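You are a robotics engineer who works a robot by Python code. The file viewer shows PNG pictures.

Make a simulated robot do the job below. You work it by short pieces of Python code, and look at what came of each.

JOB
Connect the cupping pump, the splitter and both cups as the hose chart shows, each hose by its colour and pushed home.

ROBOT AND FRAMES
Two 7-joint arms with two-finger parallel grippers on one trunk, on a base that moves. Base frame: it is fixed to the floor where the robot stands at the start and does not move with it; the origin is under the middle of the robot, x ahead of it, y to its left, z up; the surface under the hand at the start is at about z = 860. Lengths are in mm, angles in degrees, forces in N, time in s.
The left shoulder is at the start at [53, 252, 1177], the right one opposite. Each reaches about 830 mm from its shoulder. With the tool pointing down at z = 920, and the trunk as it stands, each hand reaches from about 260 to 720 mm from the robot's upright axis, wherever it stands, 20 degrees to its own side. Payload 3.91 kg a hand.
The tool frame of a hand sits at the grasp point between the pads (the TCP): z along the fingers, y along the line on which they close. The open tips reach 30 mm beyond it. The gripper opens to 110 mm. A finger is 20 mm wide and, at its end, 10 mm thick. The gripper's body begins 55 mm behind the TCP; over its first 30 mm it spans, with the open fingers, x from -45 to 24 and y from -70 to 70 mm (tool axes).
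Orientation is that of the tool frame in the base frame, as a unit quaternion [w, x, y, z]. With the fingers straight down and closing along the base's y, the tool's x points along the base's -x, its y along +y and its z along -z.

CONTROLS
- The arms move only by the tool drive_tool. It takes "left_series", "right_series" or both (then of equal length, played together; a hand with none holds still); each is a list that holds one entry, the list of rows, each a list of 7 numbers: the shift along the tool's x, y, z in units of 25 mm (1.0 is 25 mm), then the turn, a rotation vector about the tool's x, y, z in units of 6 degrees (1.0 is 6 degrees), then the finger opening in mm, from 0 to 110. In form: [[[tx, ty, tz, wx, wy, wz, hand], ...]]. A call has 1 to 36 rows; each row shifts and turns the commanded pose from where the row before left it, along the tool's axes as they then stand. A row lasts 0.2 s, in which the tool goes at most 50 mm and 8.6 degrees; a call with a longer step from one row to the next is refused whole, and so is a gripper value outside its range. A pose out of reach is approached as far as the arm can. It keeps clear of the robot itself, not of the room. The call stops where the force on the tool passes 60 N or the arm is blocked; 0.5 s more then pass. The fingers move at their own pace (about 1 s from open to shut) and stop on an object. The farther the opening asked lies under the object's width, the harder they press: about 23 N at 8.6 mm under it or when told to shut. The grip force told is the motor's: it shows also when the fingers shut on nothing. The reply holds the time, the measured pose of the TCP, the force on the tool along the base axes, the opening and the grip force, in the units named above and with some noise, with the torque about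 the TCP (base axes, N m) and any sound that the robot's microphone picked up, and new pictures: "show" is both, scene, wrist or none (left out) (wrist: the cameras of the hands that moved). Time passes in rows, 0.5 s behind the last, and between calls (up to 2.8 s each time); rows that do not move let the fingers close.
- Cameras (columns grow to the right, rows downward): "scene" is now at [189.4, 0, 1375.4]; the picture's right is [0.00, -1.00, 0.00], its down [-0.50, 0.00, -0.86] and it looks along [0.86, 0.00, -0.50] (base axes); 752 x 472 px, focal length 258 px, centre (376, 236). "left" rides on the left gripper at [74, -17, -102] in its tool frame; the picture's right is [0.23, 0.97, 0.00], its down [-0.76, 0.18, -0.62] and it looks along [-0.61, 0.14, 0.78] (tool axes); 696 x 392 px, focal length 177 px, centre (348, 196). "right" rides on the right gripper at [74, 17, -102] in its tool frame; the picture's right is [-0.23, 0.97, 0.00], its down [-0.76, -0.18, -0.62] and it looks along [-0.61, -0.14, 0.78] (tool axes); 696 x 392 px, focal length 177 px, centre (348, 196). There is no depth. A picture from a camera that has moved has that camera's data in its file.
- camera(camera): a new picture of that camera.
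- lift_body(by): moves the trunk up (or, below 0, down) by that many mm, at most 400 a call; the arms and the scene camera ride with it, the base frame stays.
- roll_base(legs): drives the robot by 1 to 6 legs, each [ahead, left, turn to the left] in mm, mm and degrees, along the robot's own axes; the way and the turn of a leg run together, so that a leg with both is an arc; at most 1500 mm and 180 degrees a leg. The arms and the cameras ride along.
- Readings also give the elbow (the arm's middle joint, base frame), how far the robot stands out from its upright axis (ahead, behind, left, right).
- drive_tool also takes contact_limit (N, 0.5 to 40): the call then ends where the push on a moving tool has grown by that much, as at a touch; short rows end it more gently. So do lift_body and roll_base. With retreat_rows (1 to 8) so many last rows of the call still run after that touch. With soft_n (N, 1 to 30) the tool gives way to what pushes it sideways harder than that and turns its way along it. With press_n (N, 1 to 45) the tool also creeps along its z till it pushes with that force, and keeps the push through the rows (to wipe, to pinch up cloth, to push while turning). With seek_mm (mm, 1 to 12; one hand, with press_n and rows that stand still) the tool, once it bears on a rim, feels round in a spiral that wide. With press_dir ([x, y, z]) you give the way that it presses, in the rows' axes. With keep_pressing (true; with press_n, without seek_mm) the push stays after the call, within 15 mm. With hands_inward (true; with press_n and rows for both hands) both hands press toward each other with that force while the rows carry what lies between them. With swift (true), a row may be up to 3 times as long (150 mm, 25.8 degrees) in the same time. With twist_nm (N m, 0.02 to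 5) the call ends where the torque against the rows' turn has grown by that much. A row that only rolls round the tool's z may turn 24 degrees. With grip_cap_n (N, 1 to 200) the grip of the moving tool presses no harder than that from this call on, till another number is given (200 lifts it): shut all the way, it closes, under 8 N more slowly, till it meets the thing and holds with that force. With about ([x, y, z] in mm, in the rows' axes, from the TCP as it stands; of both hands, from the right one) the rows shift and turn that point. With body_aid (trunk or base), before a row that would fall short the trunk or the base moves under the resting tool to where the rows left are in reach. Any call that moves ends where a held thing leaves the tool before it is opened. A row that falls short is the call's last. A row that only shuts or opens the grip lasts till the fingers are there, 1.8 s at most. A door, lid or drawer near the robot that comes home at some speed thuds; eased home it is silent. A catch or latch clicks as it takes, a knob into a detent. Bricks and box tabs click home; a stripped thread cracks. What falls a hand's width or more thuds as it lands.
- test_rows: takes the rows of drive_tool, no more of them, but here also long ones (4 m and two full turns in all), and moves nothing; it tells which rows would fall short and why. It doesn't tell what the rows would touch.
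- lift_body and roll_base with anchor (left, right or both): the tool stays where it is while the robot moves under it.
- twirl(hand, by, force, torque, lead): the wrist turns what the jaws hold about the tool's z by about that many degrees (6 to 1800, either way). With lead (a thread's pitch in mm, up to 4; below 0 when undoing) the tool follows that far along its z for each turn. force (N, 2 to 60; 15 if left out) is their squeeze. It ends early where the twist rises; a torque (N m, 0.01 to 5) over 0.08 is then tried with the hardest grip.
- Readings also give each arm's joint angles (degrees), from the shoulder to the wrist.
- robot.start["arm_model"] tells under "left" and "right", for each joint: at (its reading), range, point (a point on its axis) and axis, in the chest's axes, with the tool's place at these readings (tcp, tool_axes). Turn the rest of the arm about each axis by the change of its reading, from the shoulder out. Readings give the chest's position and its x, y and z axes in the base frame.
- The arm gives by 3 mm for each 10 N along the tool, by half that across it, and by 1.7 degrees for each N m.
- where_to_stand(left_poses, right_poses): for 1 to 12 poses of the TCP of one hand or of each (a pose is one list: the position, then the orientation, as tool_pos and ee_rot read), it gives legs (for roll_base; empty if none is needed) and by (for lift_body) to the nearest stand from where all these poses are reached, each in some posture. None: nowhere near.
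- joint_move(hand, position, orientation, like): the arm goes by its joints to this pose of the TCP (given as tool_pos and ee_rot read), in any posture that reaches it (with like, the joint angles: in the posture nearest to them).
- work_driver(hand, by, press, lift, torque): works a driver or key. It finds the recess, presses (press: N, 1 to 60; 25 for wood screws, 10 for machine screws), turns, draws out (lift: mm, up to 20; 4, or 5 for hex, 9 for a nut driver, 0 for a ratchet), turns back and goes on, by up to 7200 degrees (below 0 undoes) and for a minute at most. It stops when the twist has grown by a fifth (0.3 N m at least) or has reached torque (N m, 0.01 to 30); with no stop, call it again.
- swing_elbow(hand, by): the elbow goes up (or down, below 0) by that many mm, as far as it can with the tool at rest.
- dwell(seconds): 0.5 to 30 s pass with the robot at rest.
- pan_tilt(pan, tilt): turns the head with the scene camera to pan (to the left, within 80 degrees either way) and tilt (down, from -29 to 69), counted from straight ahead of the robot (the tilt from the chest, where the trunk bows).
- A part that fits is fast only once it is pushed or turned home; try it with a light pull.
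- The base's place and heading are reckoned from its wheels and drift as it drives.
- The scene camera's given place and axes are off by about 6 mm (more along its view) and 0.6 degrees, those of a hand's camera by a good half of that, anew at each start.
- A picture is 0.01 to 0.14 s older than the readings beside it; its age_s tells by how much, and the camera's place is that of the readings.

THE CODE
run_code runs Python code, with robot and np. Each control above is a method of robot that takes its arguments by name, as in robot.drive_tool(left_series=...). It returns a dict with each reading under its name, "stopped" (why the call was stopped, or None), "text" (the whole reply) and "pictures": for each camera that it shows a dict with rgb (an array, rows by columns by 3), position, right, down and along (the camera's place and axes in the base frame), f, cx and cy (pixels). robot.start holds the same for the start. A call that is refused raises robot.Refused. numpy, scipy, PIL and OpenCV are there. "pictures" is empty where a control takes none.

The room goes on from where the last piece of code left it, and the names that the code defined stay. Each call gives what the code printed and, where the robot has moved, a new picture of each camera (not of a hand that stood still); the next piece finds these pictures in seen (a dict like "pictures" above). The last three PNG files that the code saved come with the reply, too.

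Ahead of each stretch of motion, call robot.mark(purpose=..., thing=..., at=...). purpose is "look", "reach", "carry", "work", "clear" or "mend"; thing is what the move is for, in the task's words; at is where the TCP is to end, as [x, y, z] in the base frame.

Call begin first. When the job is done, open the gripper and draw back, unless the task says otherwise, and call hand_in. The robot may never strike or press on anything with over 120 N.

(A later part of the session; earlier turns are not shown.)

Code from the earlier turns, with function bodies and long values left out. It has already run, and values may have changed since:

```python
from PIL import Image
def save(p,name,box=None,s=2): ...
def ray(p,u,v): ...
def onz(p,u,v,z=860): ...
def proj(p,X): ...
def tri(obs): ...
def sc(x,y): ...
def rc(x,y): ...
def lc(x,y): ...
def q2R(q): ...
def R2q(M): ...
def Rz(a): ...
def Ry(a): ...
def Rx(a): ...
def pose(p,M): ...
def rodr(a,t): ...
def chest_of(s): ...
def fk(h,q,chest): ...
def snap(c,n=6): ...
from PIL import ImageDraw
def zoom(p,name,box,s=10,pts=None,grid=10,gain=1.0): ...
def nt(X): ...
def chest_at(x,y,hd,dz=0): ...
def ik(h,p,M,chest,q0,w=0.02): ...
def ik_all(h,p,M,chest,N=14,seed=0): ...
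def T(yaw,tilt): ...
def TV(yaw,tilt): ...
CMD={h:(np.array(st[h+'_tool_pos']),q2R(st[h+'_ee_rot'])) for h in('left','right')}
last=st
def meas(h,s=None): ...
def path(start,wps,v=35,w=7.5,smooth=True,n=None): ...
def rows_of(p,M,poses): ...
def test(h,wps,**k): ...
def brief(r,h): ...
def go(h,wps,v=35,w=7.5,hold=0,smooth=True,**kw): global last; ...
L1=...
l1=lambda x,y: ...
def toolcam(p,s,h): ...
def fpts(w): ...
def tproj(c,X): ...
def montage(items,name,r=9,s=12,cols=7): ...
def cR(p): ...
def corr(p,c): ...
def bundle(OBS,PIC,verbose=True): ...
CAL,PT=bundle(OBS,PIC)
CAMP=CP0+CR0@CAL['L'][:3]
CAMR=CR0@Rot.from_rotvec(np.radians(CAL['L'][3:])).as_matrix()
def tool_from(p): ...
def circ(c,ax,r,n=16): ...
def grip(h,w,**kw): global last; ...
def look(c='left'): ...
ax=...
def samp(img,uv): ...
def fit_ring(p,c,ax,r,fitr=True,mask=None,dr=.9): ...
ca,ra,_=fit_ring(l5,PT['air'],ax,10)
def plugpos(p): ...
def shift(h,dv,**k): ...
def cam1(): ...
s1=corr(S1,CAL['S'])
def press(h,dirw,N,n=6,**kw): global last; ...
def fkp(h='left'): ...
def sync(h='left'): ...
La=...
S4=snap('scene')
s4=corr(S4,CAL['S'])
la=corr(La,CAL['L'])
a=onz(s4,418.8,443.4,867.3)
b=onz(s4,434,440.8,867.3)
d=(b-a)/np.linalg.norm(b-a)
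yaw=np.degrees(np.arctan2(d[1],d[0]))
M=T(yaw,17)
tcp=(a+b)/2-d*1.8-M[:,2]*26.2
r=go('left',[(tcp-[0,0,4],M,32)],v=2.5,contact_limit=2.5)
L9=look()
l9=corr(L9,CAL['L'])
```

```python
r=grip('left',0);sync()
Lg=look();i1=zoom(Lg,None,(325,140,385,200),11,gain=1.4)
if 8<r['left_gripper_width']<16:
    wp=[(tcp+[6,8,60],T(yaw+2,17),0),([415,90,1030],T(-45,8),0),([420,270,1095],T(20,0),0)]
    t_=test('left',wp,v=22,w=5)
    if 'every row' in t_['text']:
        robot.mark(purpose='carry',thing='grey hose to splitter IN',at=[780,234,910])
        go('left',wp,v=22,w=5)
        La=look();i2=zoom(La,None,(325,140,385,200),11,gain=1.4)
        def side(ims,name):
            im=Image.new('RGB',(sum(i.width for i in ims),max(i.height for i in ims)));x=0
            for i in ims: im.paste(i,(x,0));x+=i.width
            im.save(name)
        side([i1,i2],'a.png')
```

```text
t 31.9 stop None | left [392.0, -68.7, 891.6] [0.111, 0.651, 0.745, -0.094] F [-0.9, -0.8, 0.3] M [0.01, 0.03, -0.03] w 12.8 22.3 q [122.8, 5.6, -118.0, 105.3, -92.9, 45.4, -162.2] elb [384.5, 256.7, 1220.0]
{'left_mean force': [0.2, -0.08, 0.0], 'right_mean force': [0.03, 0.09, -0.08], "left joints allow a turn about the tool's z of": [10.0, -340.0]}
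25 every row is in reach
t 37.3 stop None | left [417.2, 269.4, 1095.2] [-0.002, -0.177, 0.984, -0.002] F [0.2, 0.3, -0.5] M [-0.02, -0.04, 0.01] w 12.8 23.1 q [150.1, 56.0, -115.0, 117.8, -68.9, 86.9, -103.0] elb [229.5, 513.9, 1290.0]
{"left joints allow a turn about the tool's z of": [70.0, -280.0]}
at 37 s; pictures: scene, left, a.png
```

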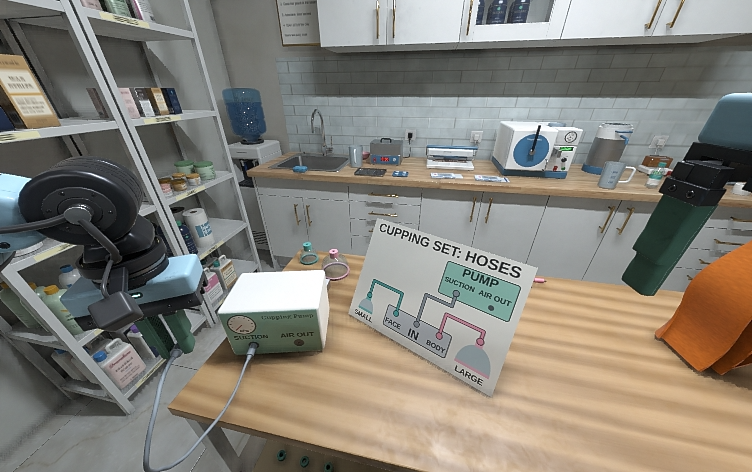

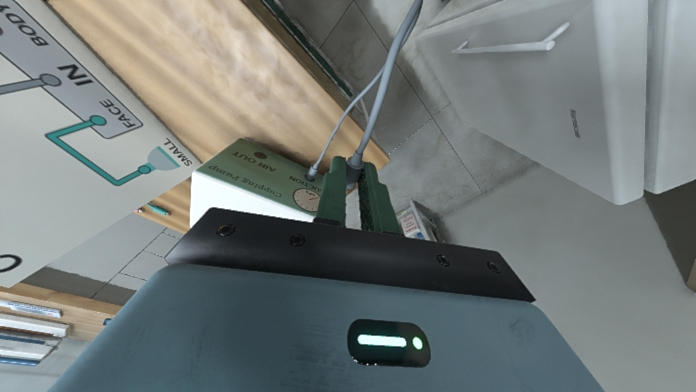

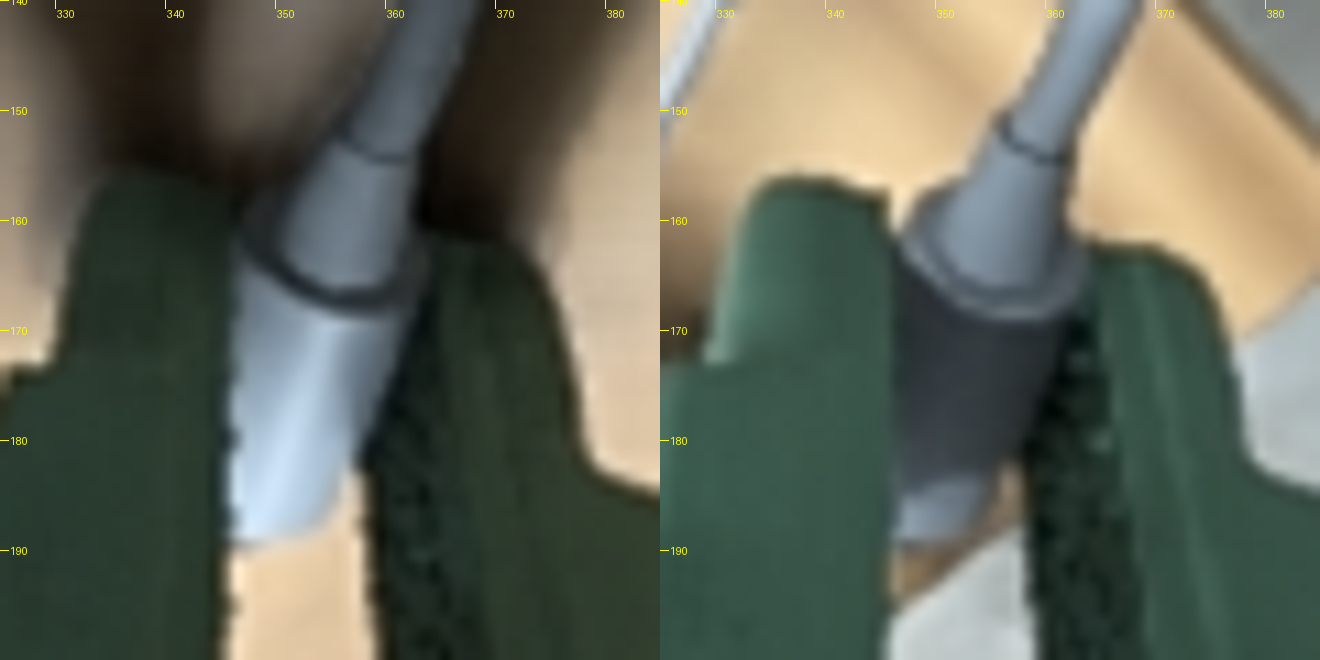

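```python
la=corr(La,CAL['L']);zoom(La,'b.png',(115,185,205,245),12)
print('teal',onz(la,149,208,866.5),onz(la,164,213,866.5),'pink',onz(la,138,210,866.5))
def base_of(s): x,y,hd=s['robot x, y, heading'];return np.array([x,y,0]),hd
def roll(legs,**kw):
    global last
    last=robot.roll_base(legs=[[float(v) for v in l] for l in legs],**kw)
    for h in('left','right'): sync(h)
    brief(last,'left');print(last['robot x, y, heading'],last['stands out']);return last
def leg_to(x,y,hd,frm=None):
    p,h0=frm or base_of(last);th=hd-h0;v=Rz(-(h0+th/2))@(np.array([x,y,0])-p)/np.sinc(np.radians(th)/2/np.pi);return [v[0],v[1],th]
r=roll([leg_to(140,80,-12)])
S5=snap('scene');Lb=look();save(Lb,'a.png',None,2)
```

```text
teal [872.59 -22.26 866.5 ] [872.34   8.88 866.5 ] pink [895.53 -45.19 866.5 ]
t 43.2 stop stopped in leg 1: the robot was blocked (the scanner: something stands in the base's way); the commanded pose is now the measured one | left [559.5, 264.7, 1095.4] [-0.002, -0.101, 0.995, -0.001] F [0.0, -0.7, -0.2] M [-0.01, -0.03, 0.02] w 12.8 23.7 q [150.1, 55.9, -115.0, 117.8, -68.9, 86.8, -103.0] elb [409.4, 531.7, 1291.3]
{'stops so far': 1, 'stopped in leg 1': "the robot was blocked (the scanner: something stands in the base's way); the commanded pose is now the measured one"}
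[102.2, 63.4, -8.8] [470.0, 280.0, 587.0, 561.0]
at 43 s; pictures: scene, right, left, b.png, a.png
```

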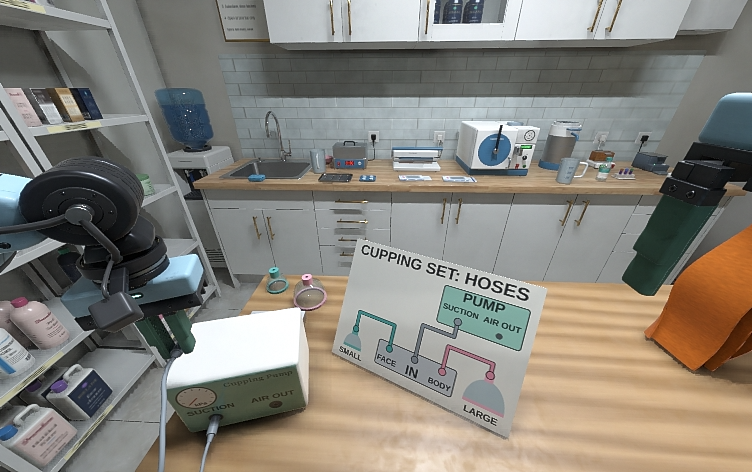

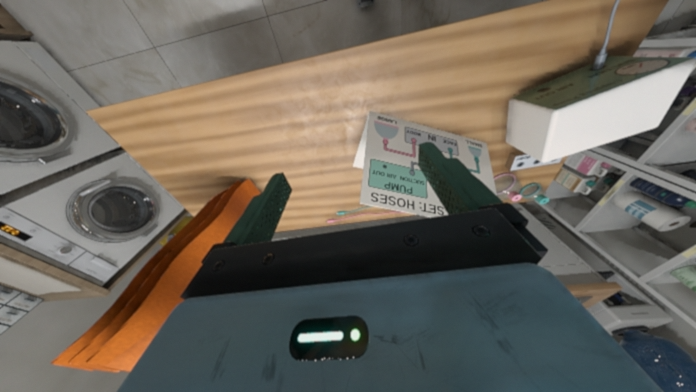

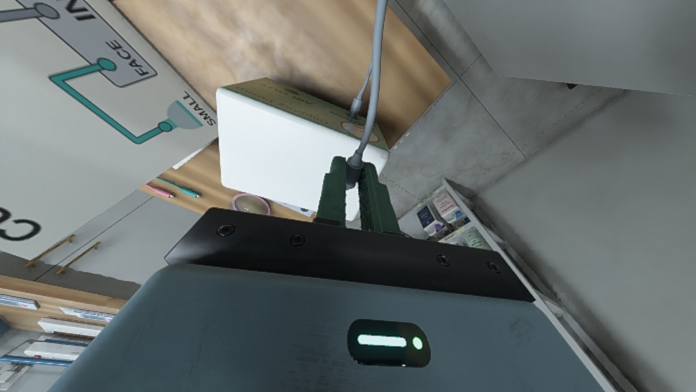

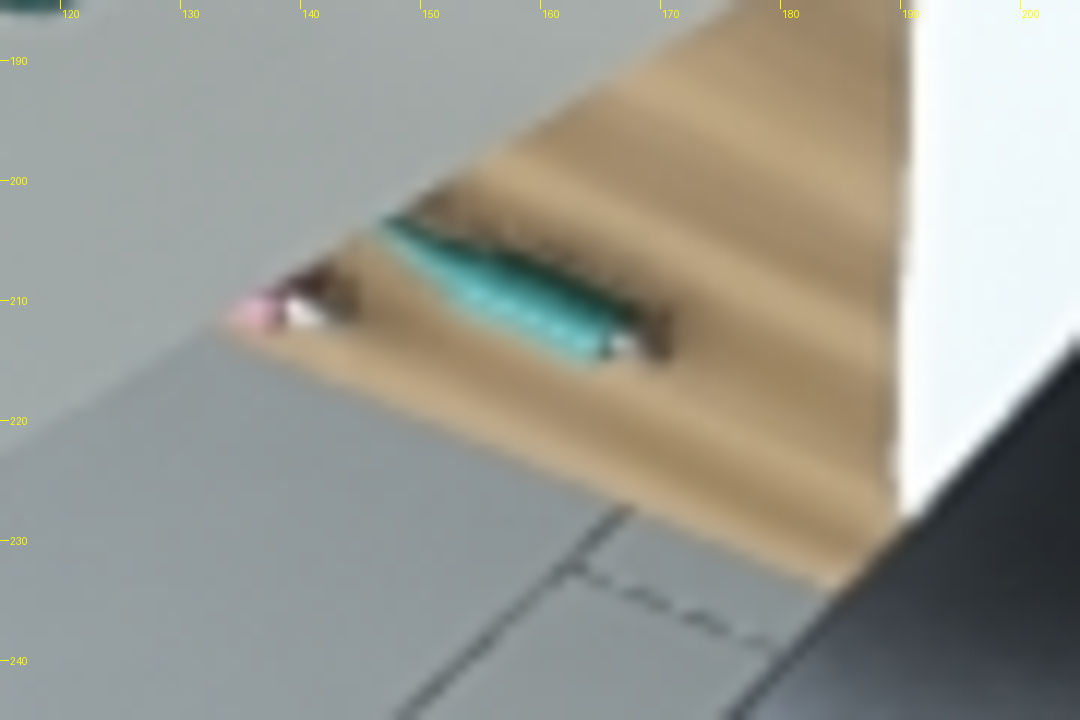

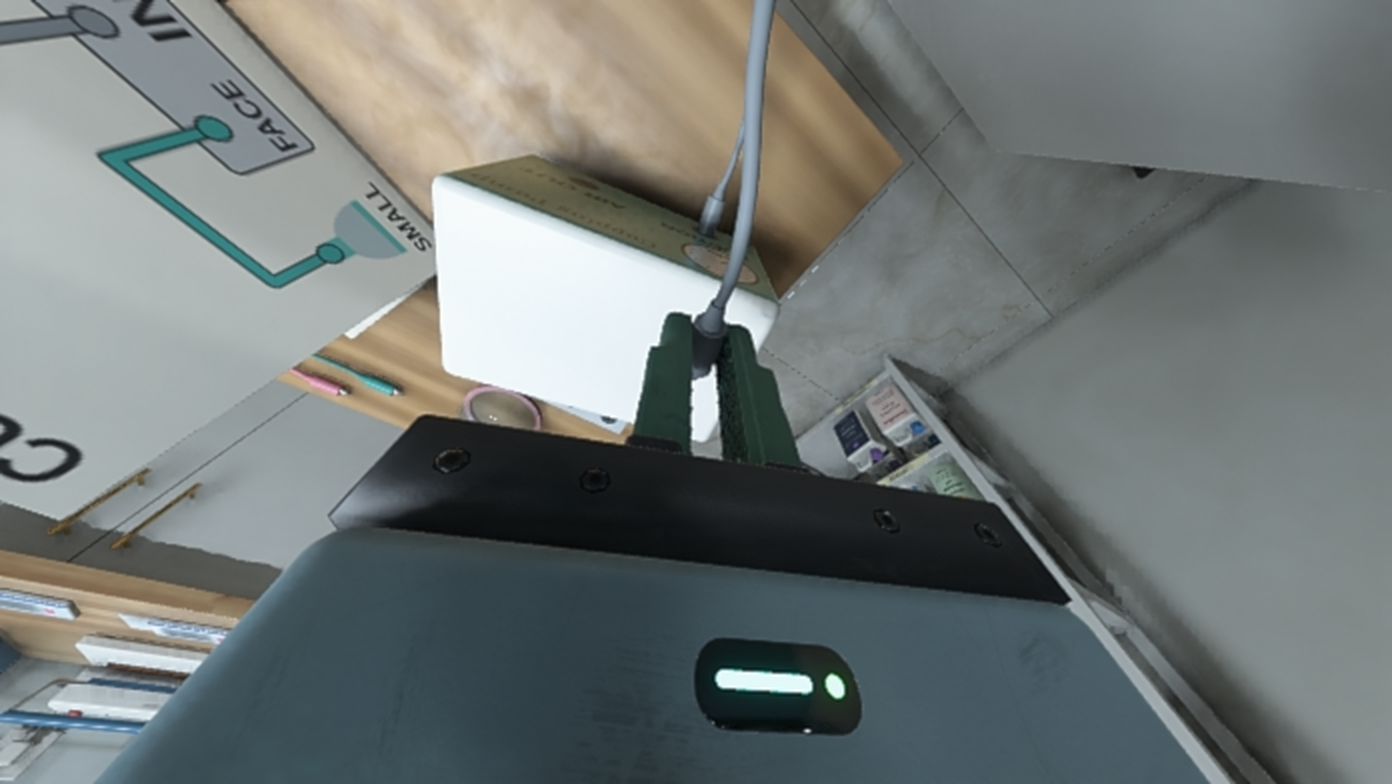

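```python
s5=corr(S5,CAL['S'])
print('air',fit_ring(s5,ca,ax,ra,False,dr=2)[0],ca)
montage([(k,S5,*proj(s5,PT[k])) for k in('air','large','small','chL','chR','gTR')],'a.png')
tp,tM=tool_from(Lg);print('tilt',np.degrees(np.arccos(-tM[2,2])))
def intool(u,v,tilt,R=6.4):
    # plug axis lies R above the lowest finger corner, which touched the table
    up=np.array([-np.sin(np.radians(tilt)),0,-np.cos(np.radians(tilt))]);dd=CAMR@np.array([(u-348)/176.8,(v-196)/176.8,1])
    return CAMP+dd*((np.array([10,0,30])-CAMP)@up+R)/(dd@up)
TL=16.6;AXT=np.array([-np.cos(np.radians(TL)),0,np.sin(np.radians(TL))])
PR=intool(355.2,162.6,TL);PF=PR+26*AXT;print(PR,PF)
def plugov(PF,AXT): return [tproj((CAMP,CAMR),X) for s,r_ in((0,6.4),(-26,6.4),(-36,3)) for X in circ(PF+s*AXT,AXT,r_)]
zoom(Lb,'b.png',(325,140,385,200),14,plugov(PF,AXT),gain=1.4)
l1c=corr(L1,CAL['L']);UP=np.array([0,0,1.])
HOLE={k:fit_ring(l1c,onz(l1c,*uv,887),UP,9.5) for k,uv in dict(BODY=(250.9,80.3),IN=(259.4,114.4),FACE=(266.4,142.2)).items()};print(HOLE)
IN=HOLE['IN'][0];Mi=T(95,TL-90);ti=IN-Mi@PF;print(ti)
test('left',[([680,248,1075],T(55,-30),0),([750,238,990],T(88,-62),0),(ti+[-8,0,25],Mi,0),(ti-[0,0,6],Mi,0)],v=25,w=6)
```

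```text
air [563.46 170.66 897.86] [563.47 170.51 895.52]
tilt 16.980339998006126
[10.43 -0.1  23.19] [-14.49  -0.1   30.62]
{'BODY': (array([772.85, 163.85, 887.  ]), np.float64(8.831848857440647), np.float64(68.07668447490124)), 'IN': (array([780.03, 208.09, 887.  ]), np.float64(8.608438288828324), np.float64(65.20188863800466)), 'FACE': (array([787.25, 252.26, 887.  ]), np.float64(8.88859300498387), np.float64(59.98900916174263))}
[777.73 233.19 909.63]
21 every row is in reach
at 43 s; pictures: scene, a.png, b.png
```

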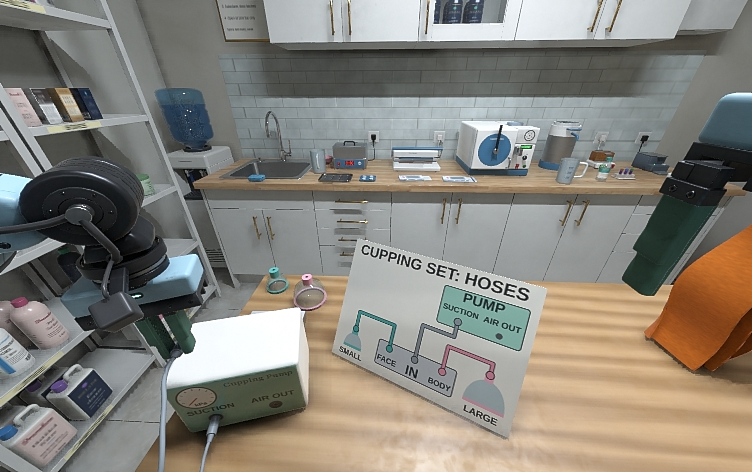

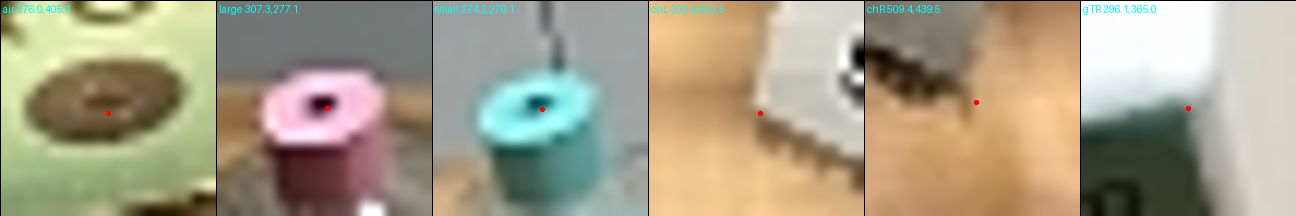

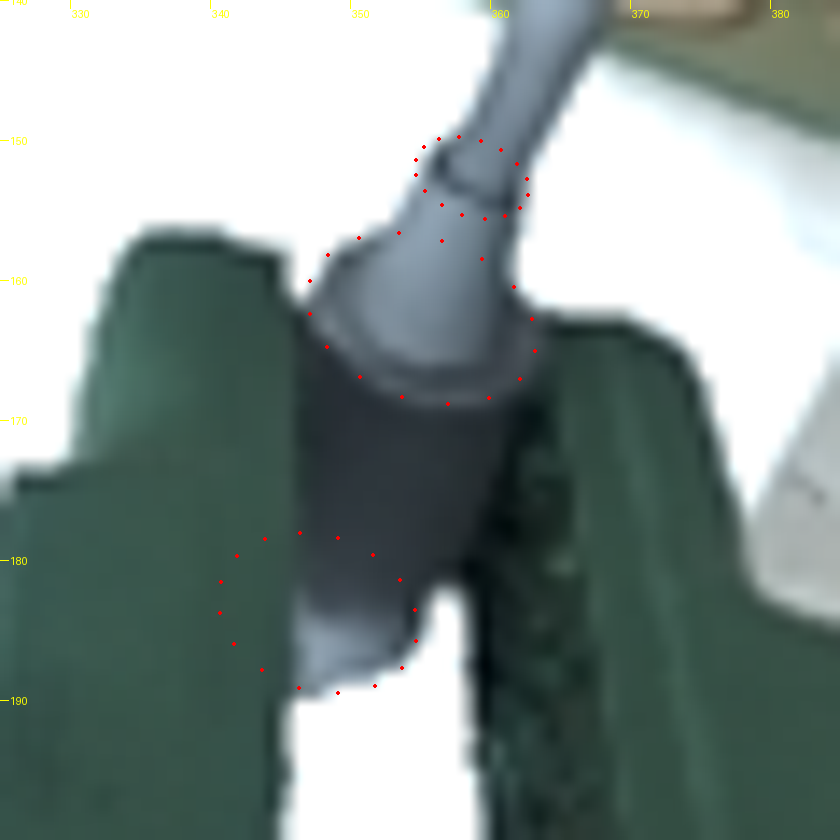

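```python
Mi=T(93,TL-90);ti=IN-Mi@PF
wp=[([690,248,1085],T(50,-30),0),([765,238,1020],T(80,-60),0),(ti+[-3,0,60],Mi,0)]
t_=test('left',wp+[(ti-[-3,0,8],Mi,0)],v=22,w=6)
if 'every row' in t_['text']:
    go('left',wp,v=20,w=5.5)
    Lc=look();lc_=corr(Lc,CAL['L']);print(tool_from(Lc)[0],fkp(),CMD['left'][0])
    zoom(Lc,'a.png',(280,70,430,200),8,plugov(PF,AXT)+[proj(lc_,v[0]) for v in HOLE.values()],gain=1.2)
    S6=snap('scene');zoom(S6,'b.png',(100,230,340,472),4)
```

```text
23 every row is in reach
t 47.9 stop None | left [777.8, 233.9, 969.4] [0.413, 0.58, -0.552, 0.434] F [-0.4, -0.5, 0.0] M [-0.04, -0.05, -0.02] w 12.8 23.1 q [100.3, 43.9, -96.8, 51.7, -8.2, 67.0, -102.8] elb [480.1, 472.1, 1116.0]
{"left joints allow a turn about the tool's z of": [80.0, -290.0], 'stops so far': 1}
[777.28 233.6  969.73] [775.78 233.59 968.58] [775.61 233.26 969.63]
at 48 s; pictures: scene, left, a.png, b.png
```

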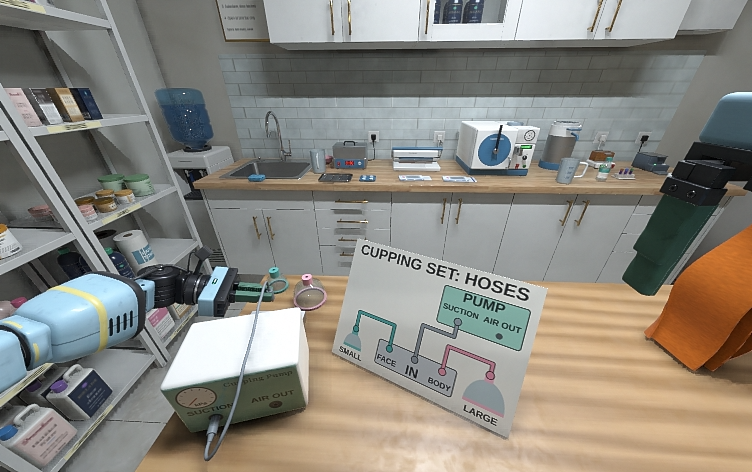

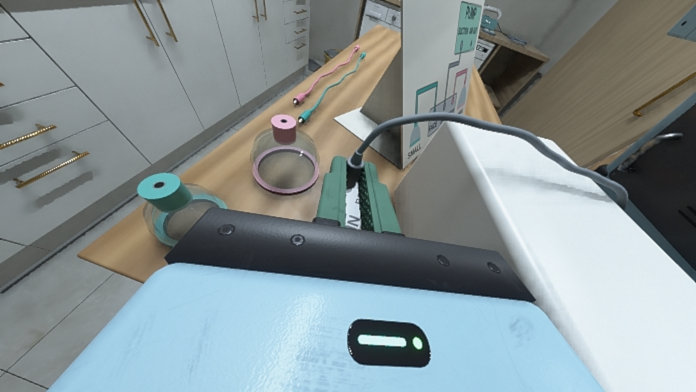

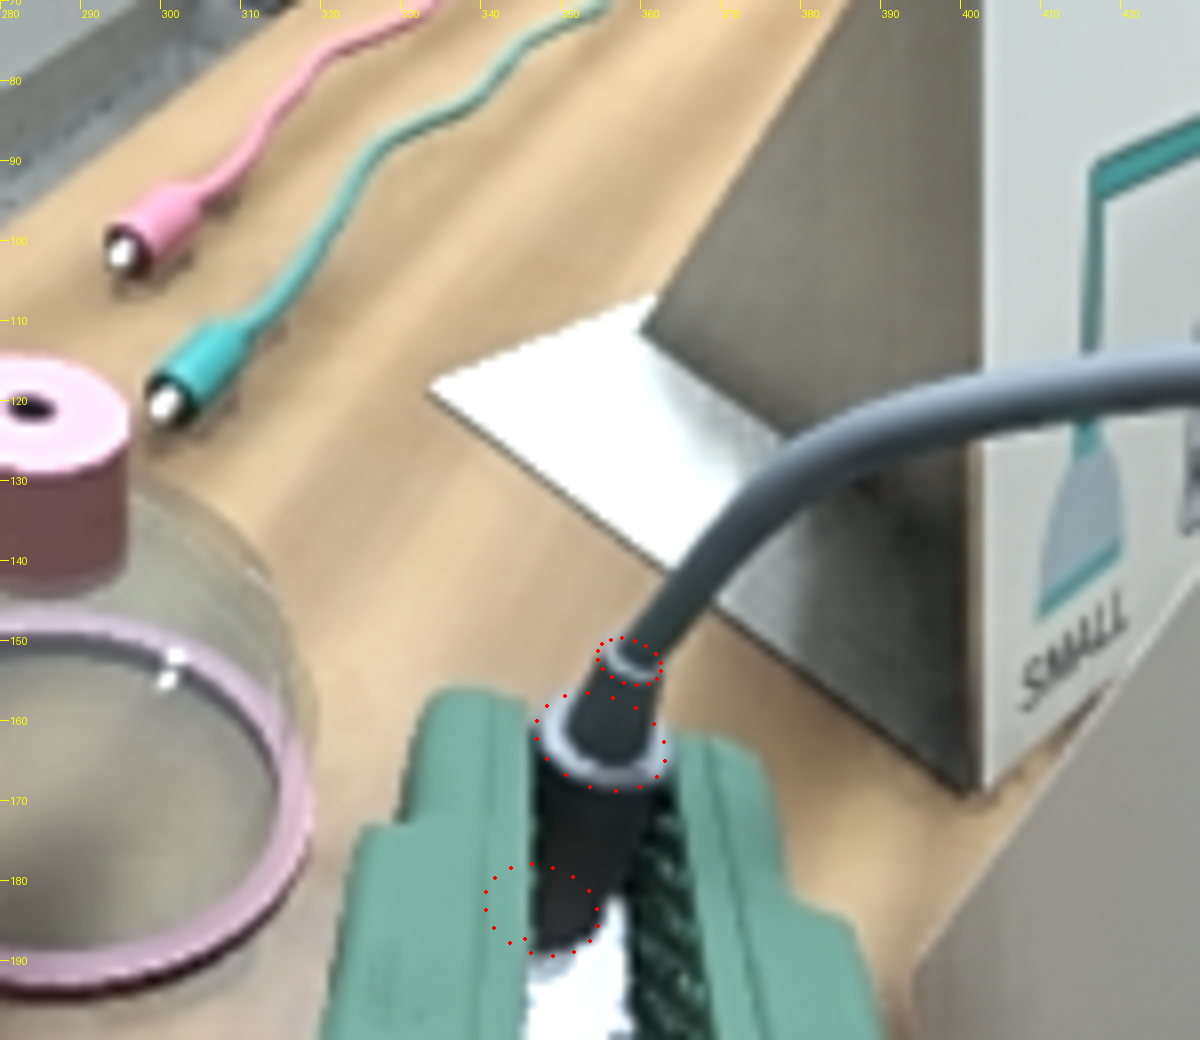

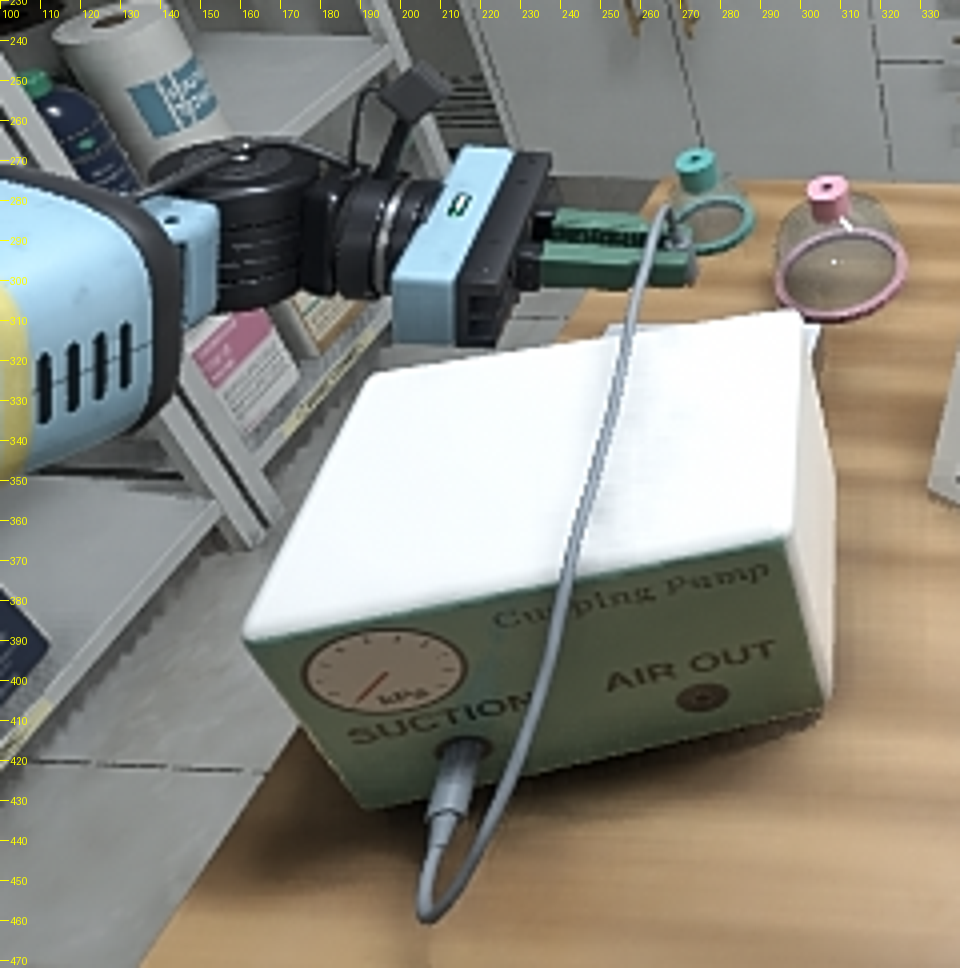

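```python
import cv2
def ortho(p,z,x0,x1,y0,y1,s=6):
    # picture right = -y, picture up = +x
    ys=np.arange(y1,y0,-1/s);xs=np.arange(x1,x0,-1/s);Y,X=np.meshgrid(ys,xs)
    D=np.stack([X,Y,np.full_like(X,z)],-1)-p['position'];a=D@p['along']
    u=p['cx']+p['f']*(D@p['right'])/a-.5;v=p['cy']+p['f']*(D@p['down'])/a-.5
    return np.clip(cv2.remap(np.asarray(p['rgb'],np.float32),u.astype(np.float32),v.astype(np.float32),cv2.INTER_CUBIC),0,255)
def oim(p,z,box,s=6,pts=(),gain=1,g=10):
    im=Image.fromarray(np.clip(ortho(p,z,*box,s)*gain,0,255).astype(np.uint8));d=ImageDraw.Draw(im)
    for x in range(int(np.ceil(box[0]/g))*g,int(box[1]),g):
        d.text((2,(box[1]-x)*s-5),str(x),fill=(255,255,0))
        for y in range(int(np.ceil(box[2]/g))*g,int(box[3]),g): X=(box[3]-y)*s;Y=(box[1]-x)*s;d.ellipse([X-1,Y-1,X+1,Y+1],fill=(255,200,0))
    for y in range(int(np.ceil(box[2]/g))*g,int(box[3]),g): d.text(((box[3]-y)*s-8,2),str(y),fill=(255,255,0))
    for q in pts: X=(box[3]-q[1])*s;Y=(box[1]-q[0])*s;d.ellipse([X-2,Y-2,X+2,Y+2],fill=(255,0,0))
    return im
bx=(730,815,130,240)
side([oim(l1c,887,bx,7),oim(lc_,887,bx,7)],'a.png')
print('large',tri([(l1c,146.6,63.9),(lc_,283.8,121.1),(s1,333.7,251.4)]),'small',tri([(l1c,168.2,149.5),(lc_,159.5,184.7),(s1,307,244.4)]))
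montage([('sm',Lc,159.5,184.7),('chL',Lc,*proj(lc_,PT['chL']))],'b.png')
```

```text
large (array([858.08, 133.51, 938.89]), [array([-0.5,  0.1]), array([0.5, 0.7]), array([ 0.1, -0.1])]) small (array([926.5 , 233.59, 922.46]), [array([-0.4,  0.4]), array([1.3, 0.8]), array([ 0.1, -0. ])])
at 48 s; pictures: a.png, b.png
```

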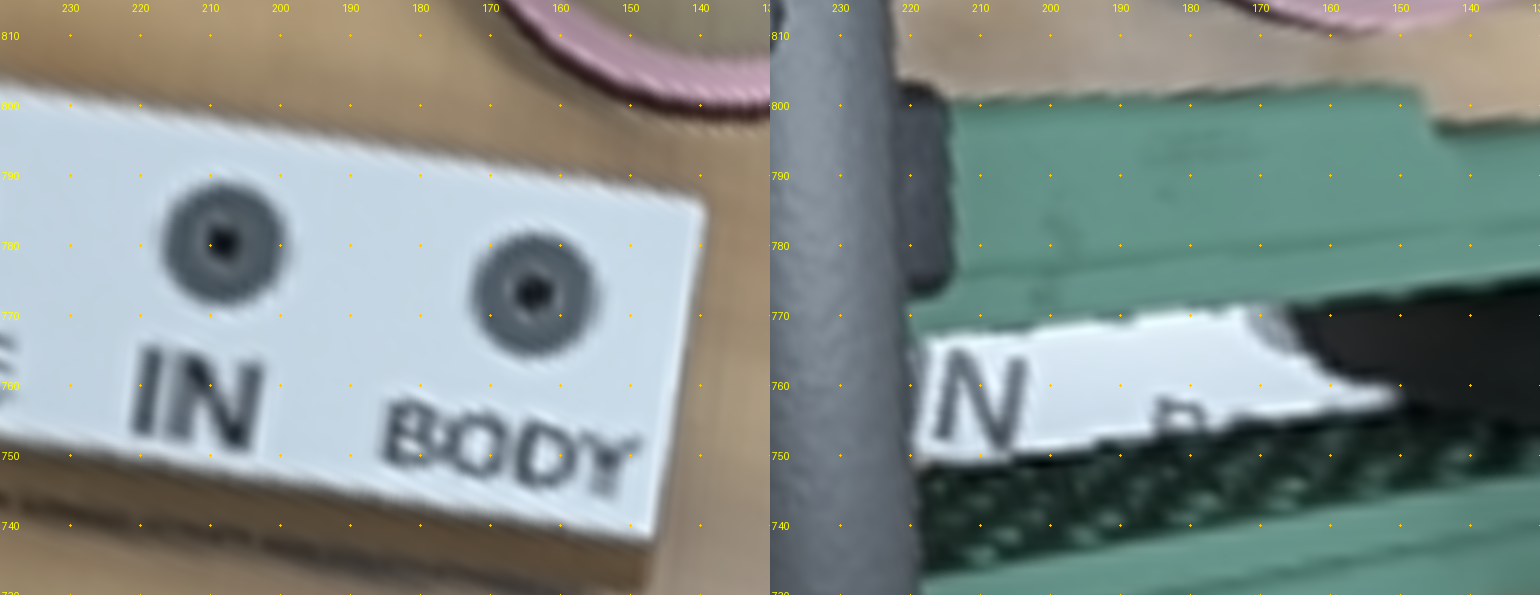

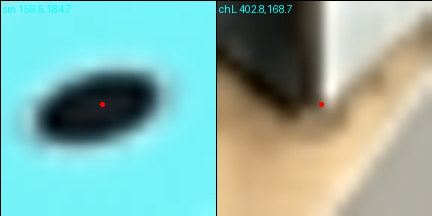

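```python
INc=IN+[.3,.8,0]
r=shift('left',INc+[0,0,13]-plugpos(Lc),v=5,contact_limit=5,hold=2)
Ld=look();ld=corr(Ld,CAL['L']);print(plugpos(Ld),tool_from(Ld)[1]@AXT)
bx=(735,820,150,260)
side([oim(l1c,887,bx,7),oim(ld,887,bx,7,[plugpos(Ld)])],'a.png')
side([zoom(Ld,None,(325,140,385,200),12,plugov(PF,AXT),gain=1.4),zoom(snap('scene'),None,(150,280,330,472),4)],'b.png')
```

```text
t 50.6 stop None | left [778.5, 232.5, 922.6] [0.413, 0.58, -0.552, 0.434] F [-0.7, 0.3, 0.0] M [0.0, -0.01, -0.01] w 12.8 23.1 q [94.9, 39.6, -95.0, 43.5, -7.9, 69.9, -107.4] elb [485.0, 449.9, 1091.1]
{'left_mean force': [-0.62, 0.42, 0.23], 'right_mean force': [-0.09, 0.19, -0.07], "left joints allow a turn about the tool's z of": [70.0, -290.0], 'stops so far': 1}
[779.26 206.3  900.75] [ 0. -0. -1.]
at 51 s; pictures: scene, left, a.png, b.png
```

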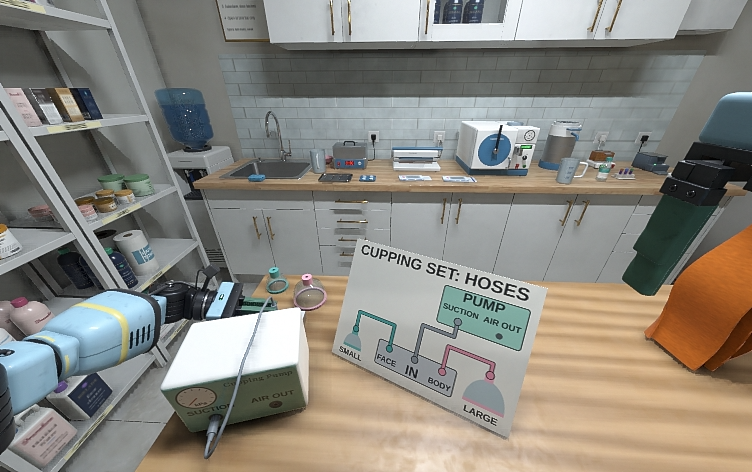

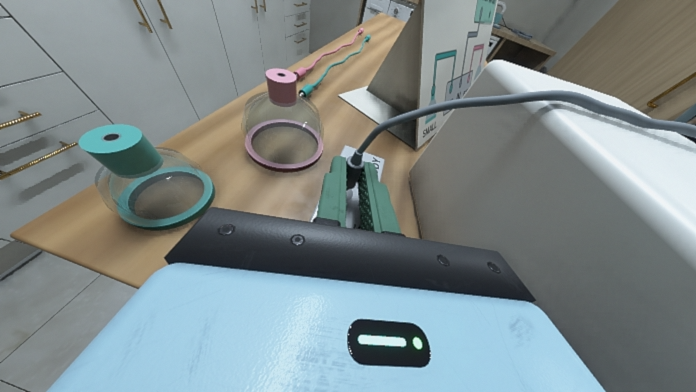

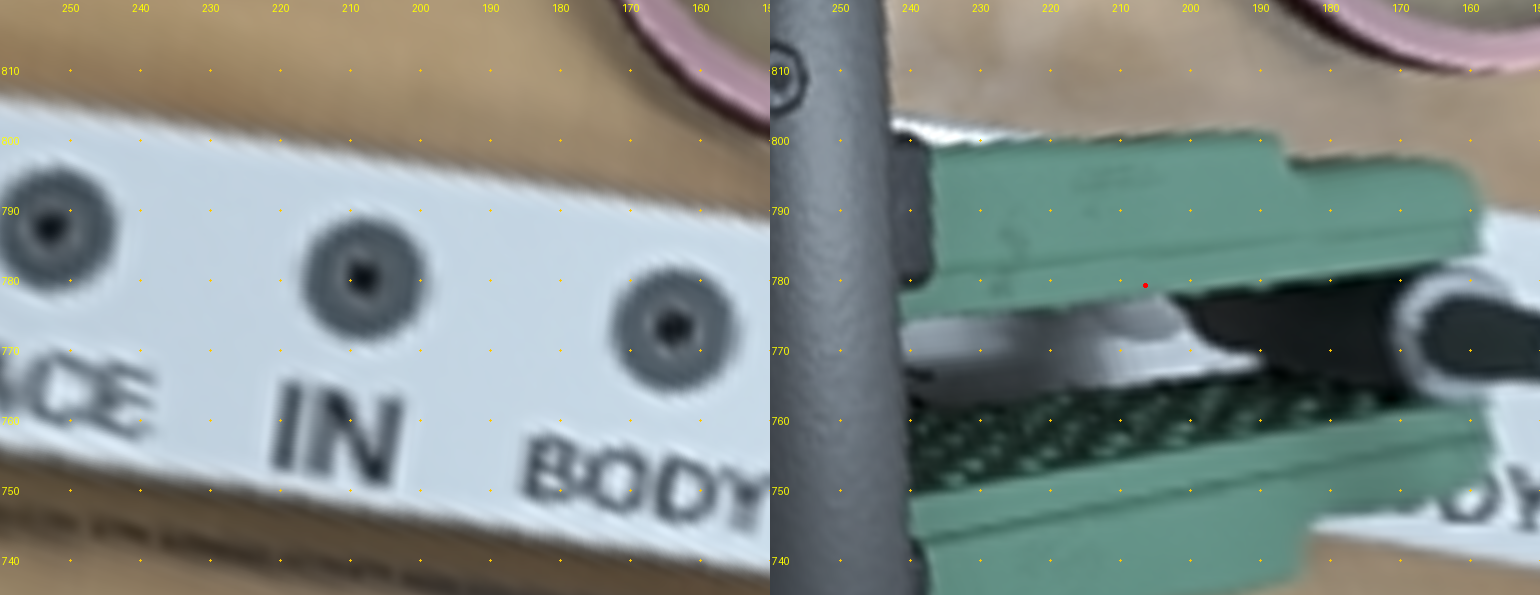

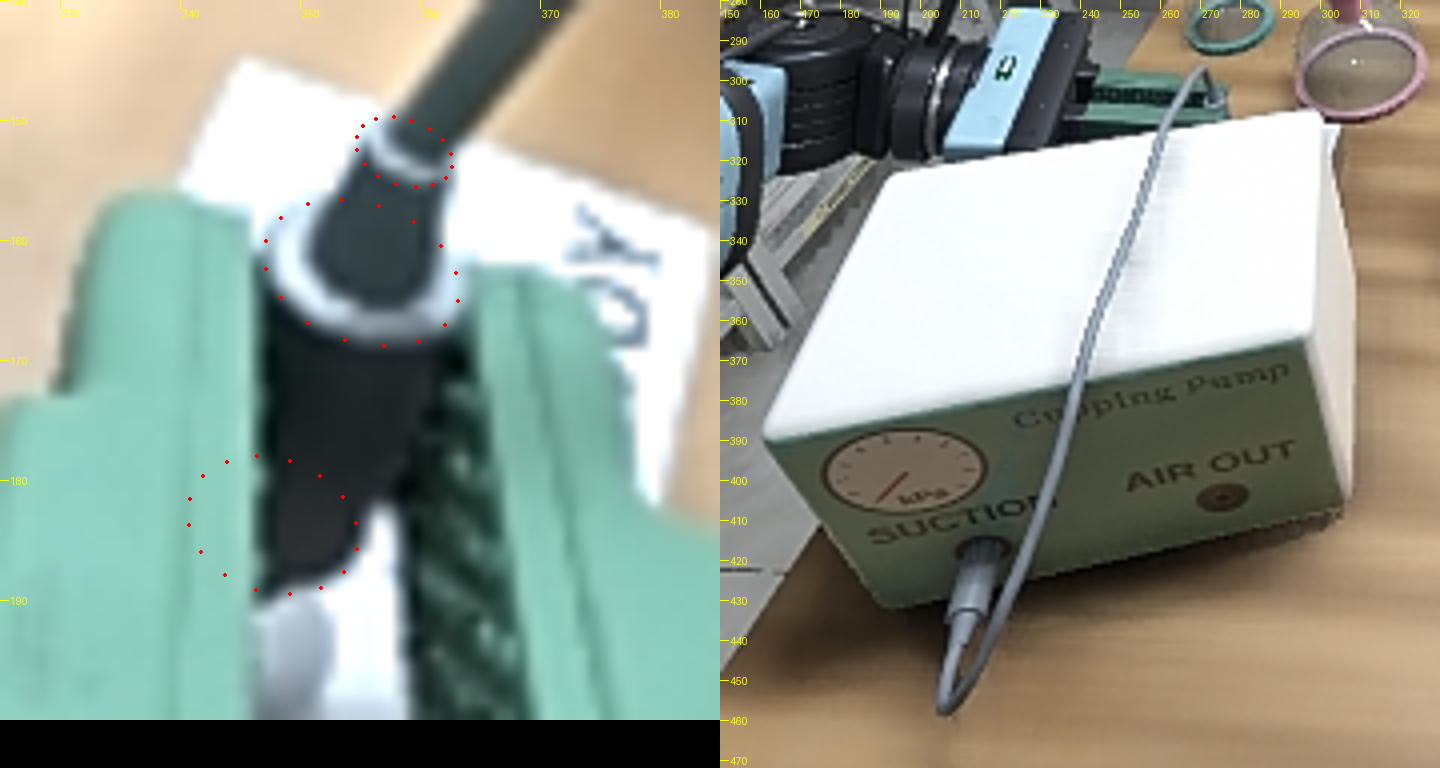

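```python
print(onz(ld,345.2,144.6,887),onz(ld,384.3,159.2,887),onz(l1c,233.2,60,887),onz(l1c,270,61.8,887))
robot.mark(purpose='work',thing='push grey hose into splitter IN',at=list(ti))
p0,Mi=CMD['left'];z0=fkp()[2]
r=go('left',[(p0+[.8,.3,-3],Mi,0),(p0+[.8,.3,-11],Mi,0)],v=2.5,contact_limit=6)
pp=plugpos(cam1());print(pp,fkp()[2]-z0)
if pp[2]<892.5:
    r=press('left',-UP,14,7);print(plugpos(cam1()),fkp()[2]-z0)
Le=look();le=corr(Le,CAL['L'])
side([zoom(Le,None,(325,130,395,200),10,plugov(PF,AXT),gain=1.4),oim(le,887,bx,7,[plugpos(Le)])],'a.png')
```

```text
[786.96 136.95 887.  ] [738.8  145.27 887.  ] [786.08 138.93 887.  ] [738.05 146.78 887.  ]
t 52.6 stop stopped in row 6 (left hand): the force on the tool changed by as much as was asked; the commanded pose now lies on the row's line, as far along as the tool got | left [779.2, 234.9, 914.9] [0.412, 0.577, -0.553, 0.437] F [0.4, -0.2, 0.2] M [0.01, -0.09, 0.0] w 12.8 22.7 q [93.7, 38.5, -94.4, 41.0, -7.8, 71.1, -108.6] elb [480.7, 442.2, 1080.3]
{"left joints allow a turn about the tool's z of": [70.0, -290.0], 'stops so far': 1, 'stopped in row 6 (left hand)': "the force on the tool changed by as much as was asked; the commanded pose now lies on the row's line, as far along as the tool got"}
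[781.37 208.88 892.09] -9.155353289812183
t 54.1 stop None | left [778.1, 234.9, 909.2] [0.415, 0.577, -0.55, 0.439] F [-0.8, 3.3, 15.1] M [-0.33, 0.0, -0.05] w 12.8 23.0 q [92.8, 37.0, -93.8, 38.1, -7.6, 72.6, -109.2] elb [486.8, 435.6, 1075.3]
{'left_mean force': [-1.23, 2.0, 9.34], 'right_mean force': [0.03, -0.09, 0.06], "left joints allow a turn about the tool's z of": [70.0, -290.0], 'heard': 'snap', 'stops so far': 1}
[782.12 209.29 887.15] -13.108962816454323
at 54 s; pictures: scene, left, a.png
```

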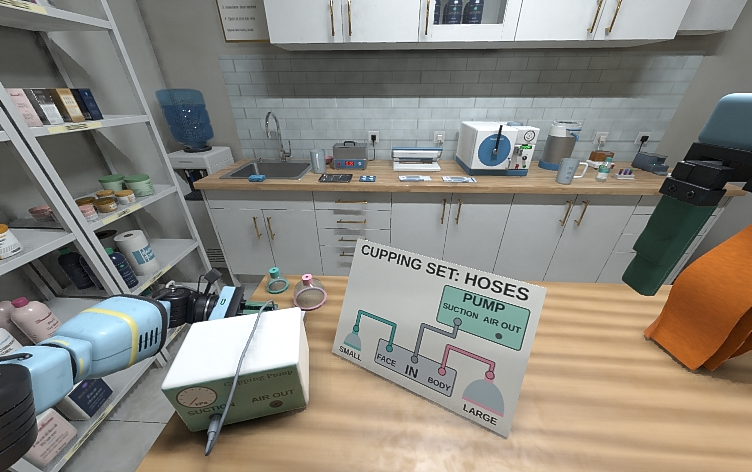

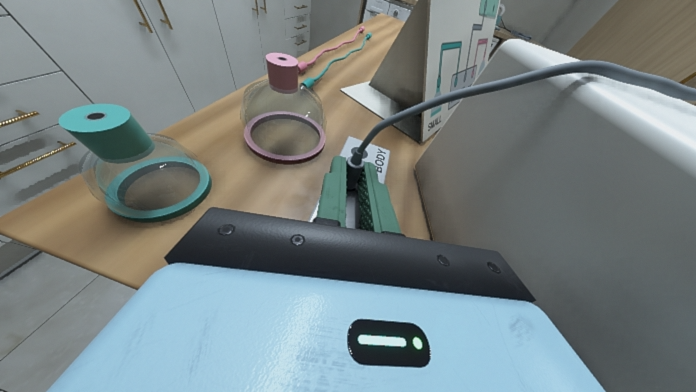

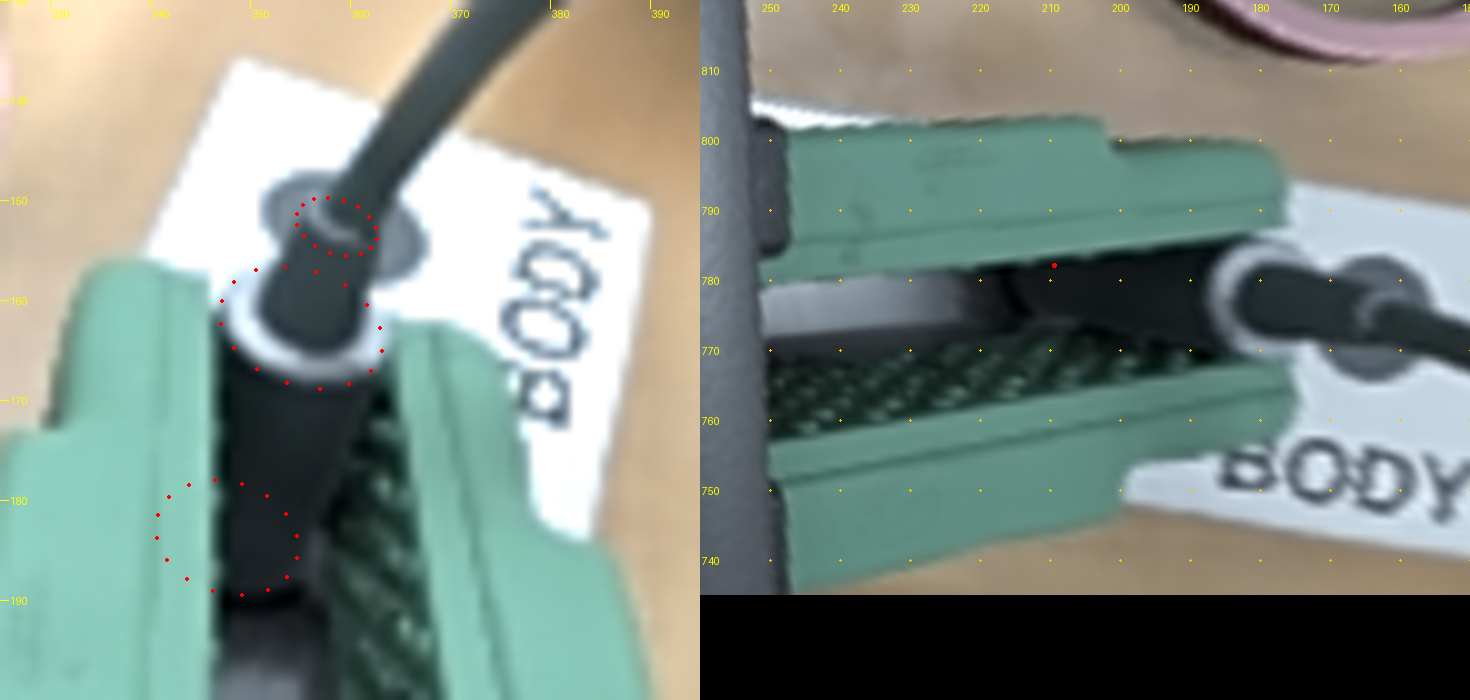

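```python
robot.mark(purpose='work',thing='light pull on grey hose at IN',at=list(ti+[0,0,1]))
z0=fkp()[2]
r=shift('left',UP*5.5,v=3,hold=2);print(fkp()[2]-z0,plugpos(cam1()))
Lf=look();side([zoom(Le,None,(325,125,400,200),9),zoom(Lf,None,(325,125,400,200),9)],'a.png')
```

```text
t 55.1 stop None | left [778.1, 234.7, 909.4] [0.413, 0.579, -0.551, 0.436] F [-0.1, 1.1, 4.3] M [-0.1, 0.01, -0.05] w 12.8 23.1 q [93.1, 37.7, -93.9, 39.6, -8.2, 71.6, -108.7] elb [483.9, 440.1, 1076.1]
{'left_mean force': [-0.6, 1.62, 4.21], 'right_mean force': [-0.5, 0.17, 0.24], "left joints allow a turn about the tool's z of": [70.0, -290.0], 'stops so far': 1}
-0.8590451342953429 [780.09 207.65 887.49]
at 55 s; pictures: scene, a.png
```

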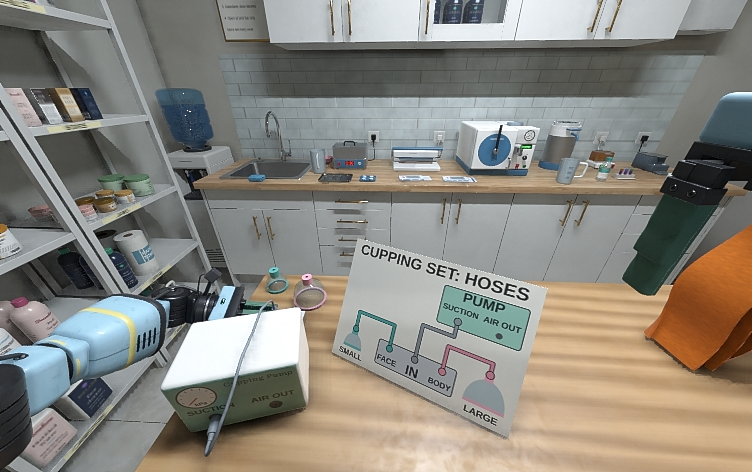

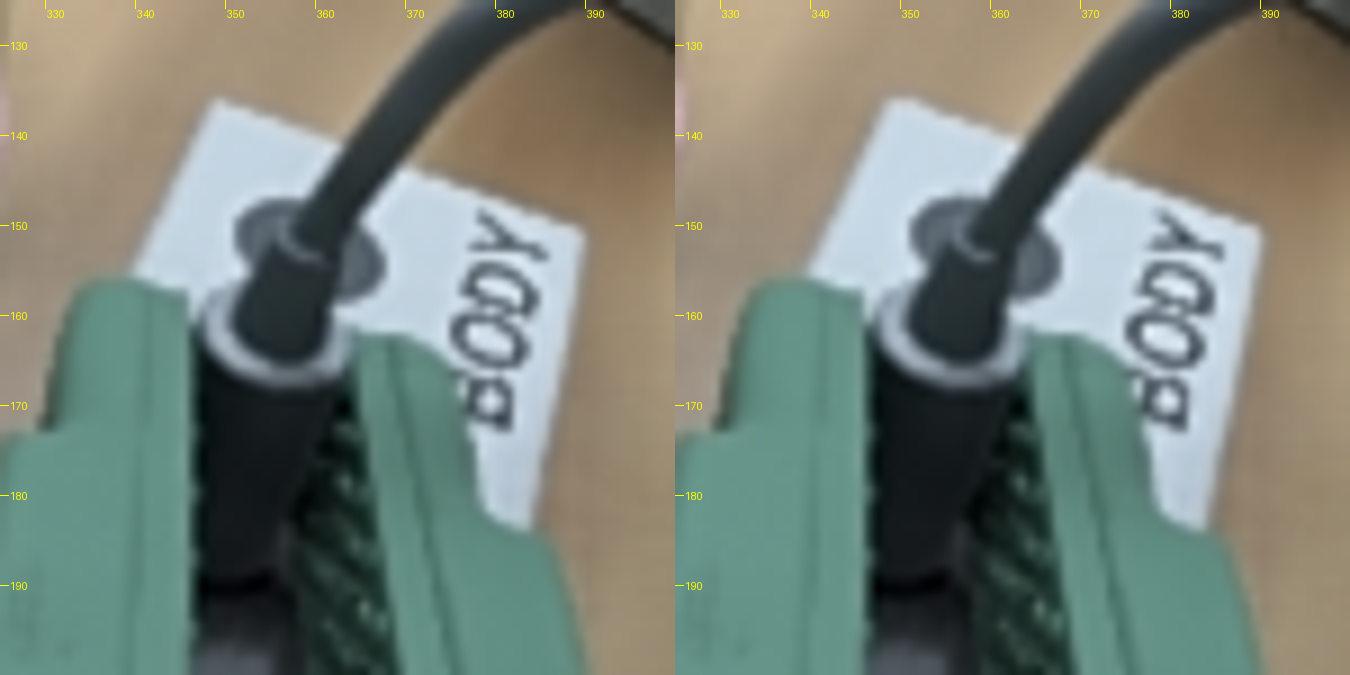

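```python
r=shift('left',UP*3.8,v=3,hold=2);print(fkp()[2]-z0,plugpos(cam1()))
Lf=look();side([zoom(Le,None,(325,125,400,200),9),zoom(Lf,None,(325,125,400,200),9)],'a.png')
zoom(Lc,'b.png',(280,0,500,180),6)
```

```text
t 55.9 stop None | left [778.1, 234.4, 909.7] [0.41, 0.581, -0.554, 0.433] F [0.0, 1.1, -2.6] M [0.07, -0.06, 0.02] w 12.8 22.5 q [93.4, 38.1, -94.1, 40.5, -8.5, 71.0, -108.4] elb [484.0, 440.3, 1082.0]
{'left_mean force': [1.1, 1.68, -1.77], 'right_mean force': [0.28, 0.57, 0.21], "left joints allow a turn about the tool's z of": [70.0, -290.0], 'stops so far': 1}
-0.46045991179244083 [781.17 208.76 886.79]
at 56 s; pictures: scene, a.png, b.png
```

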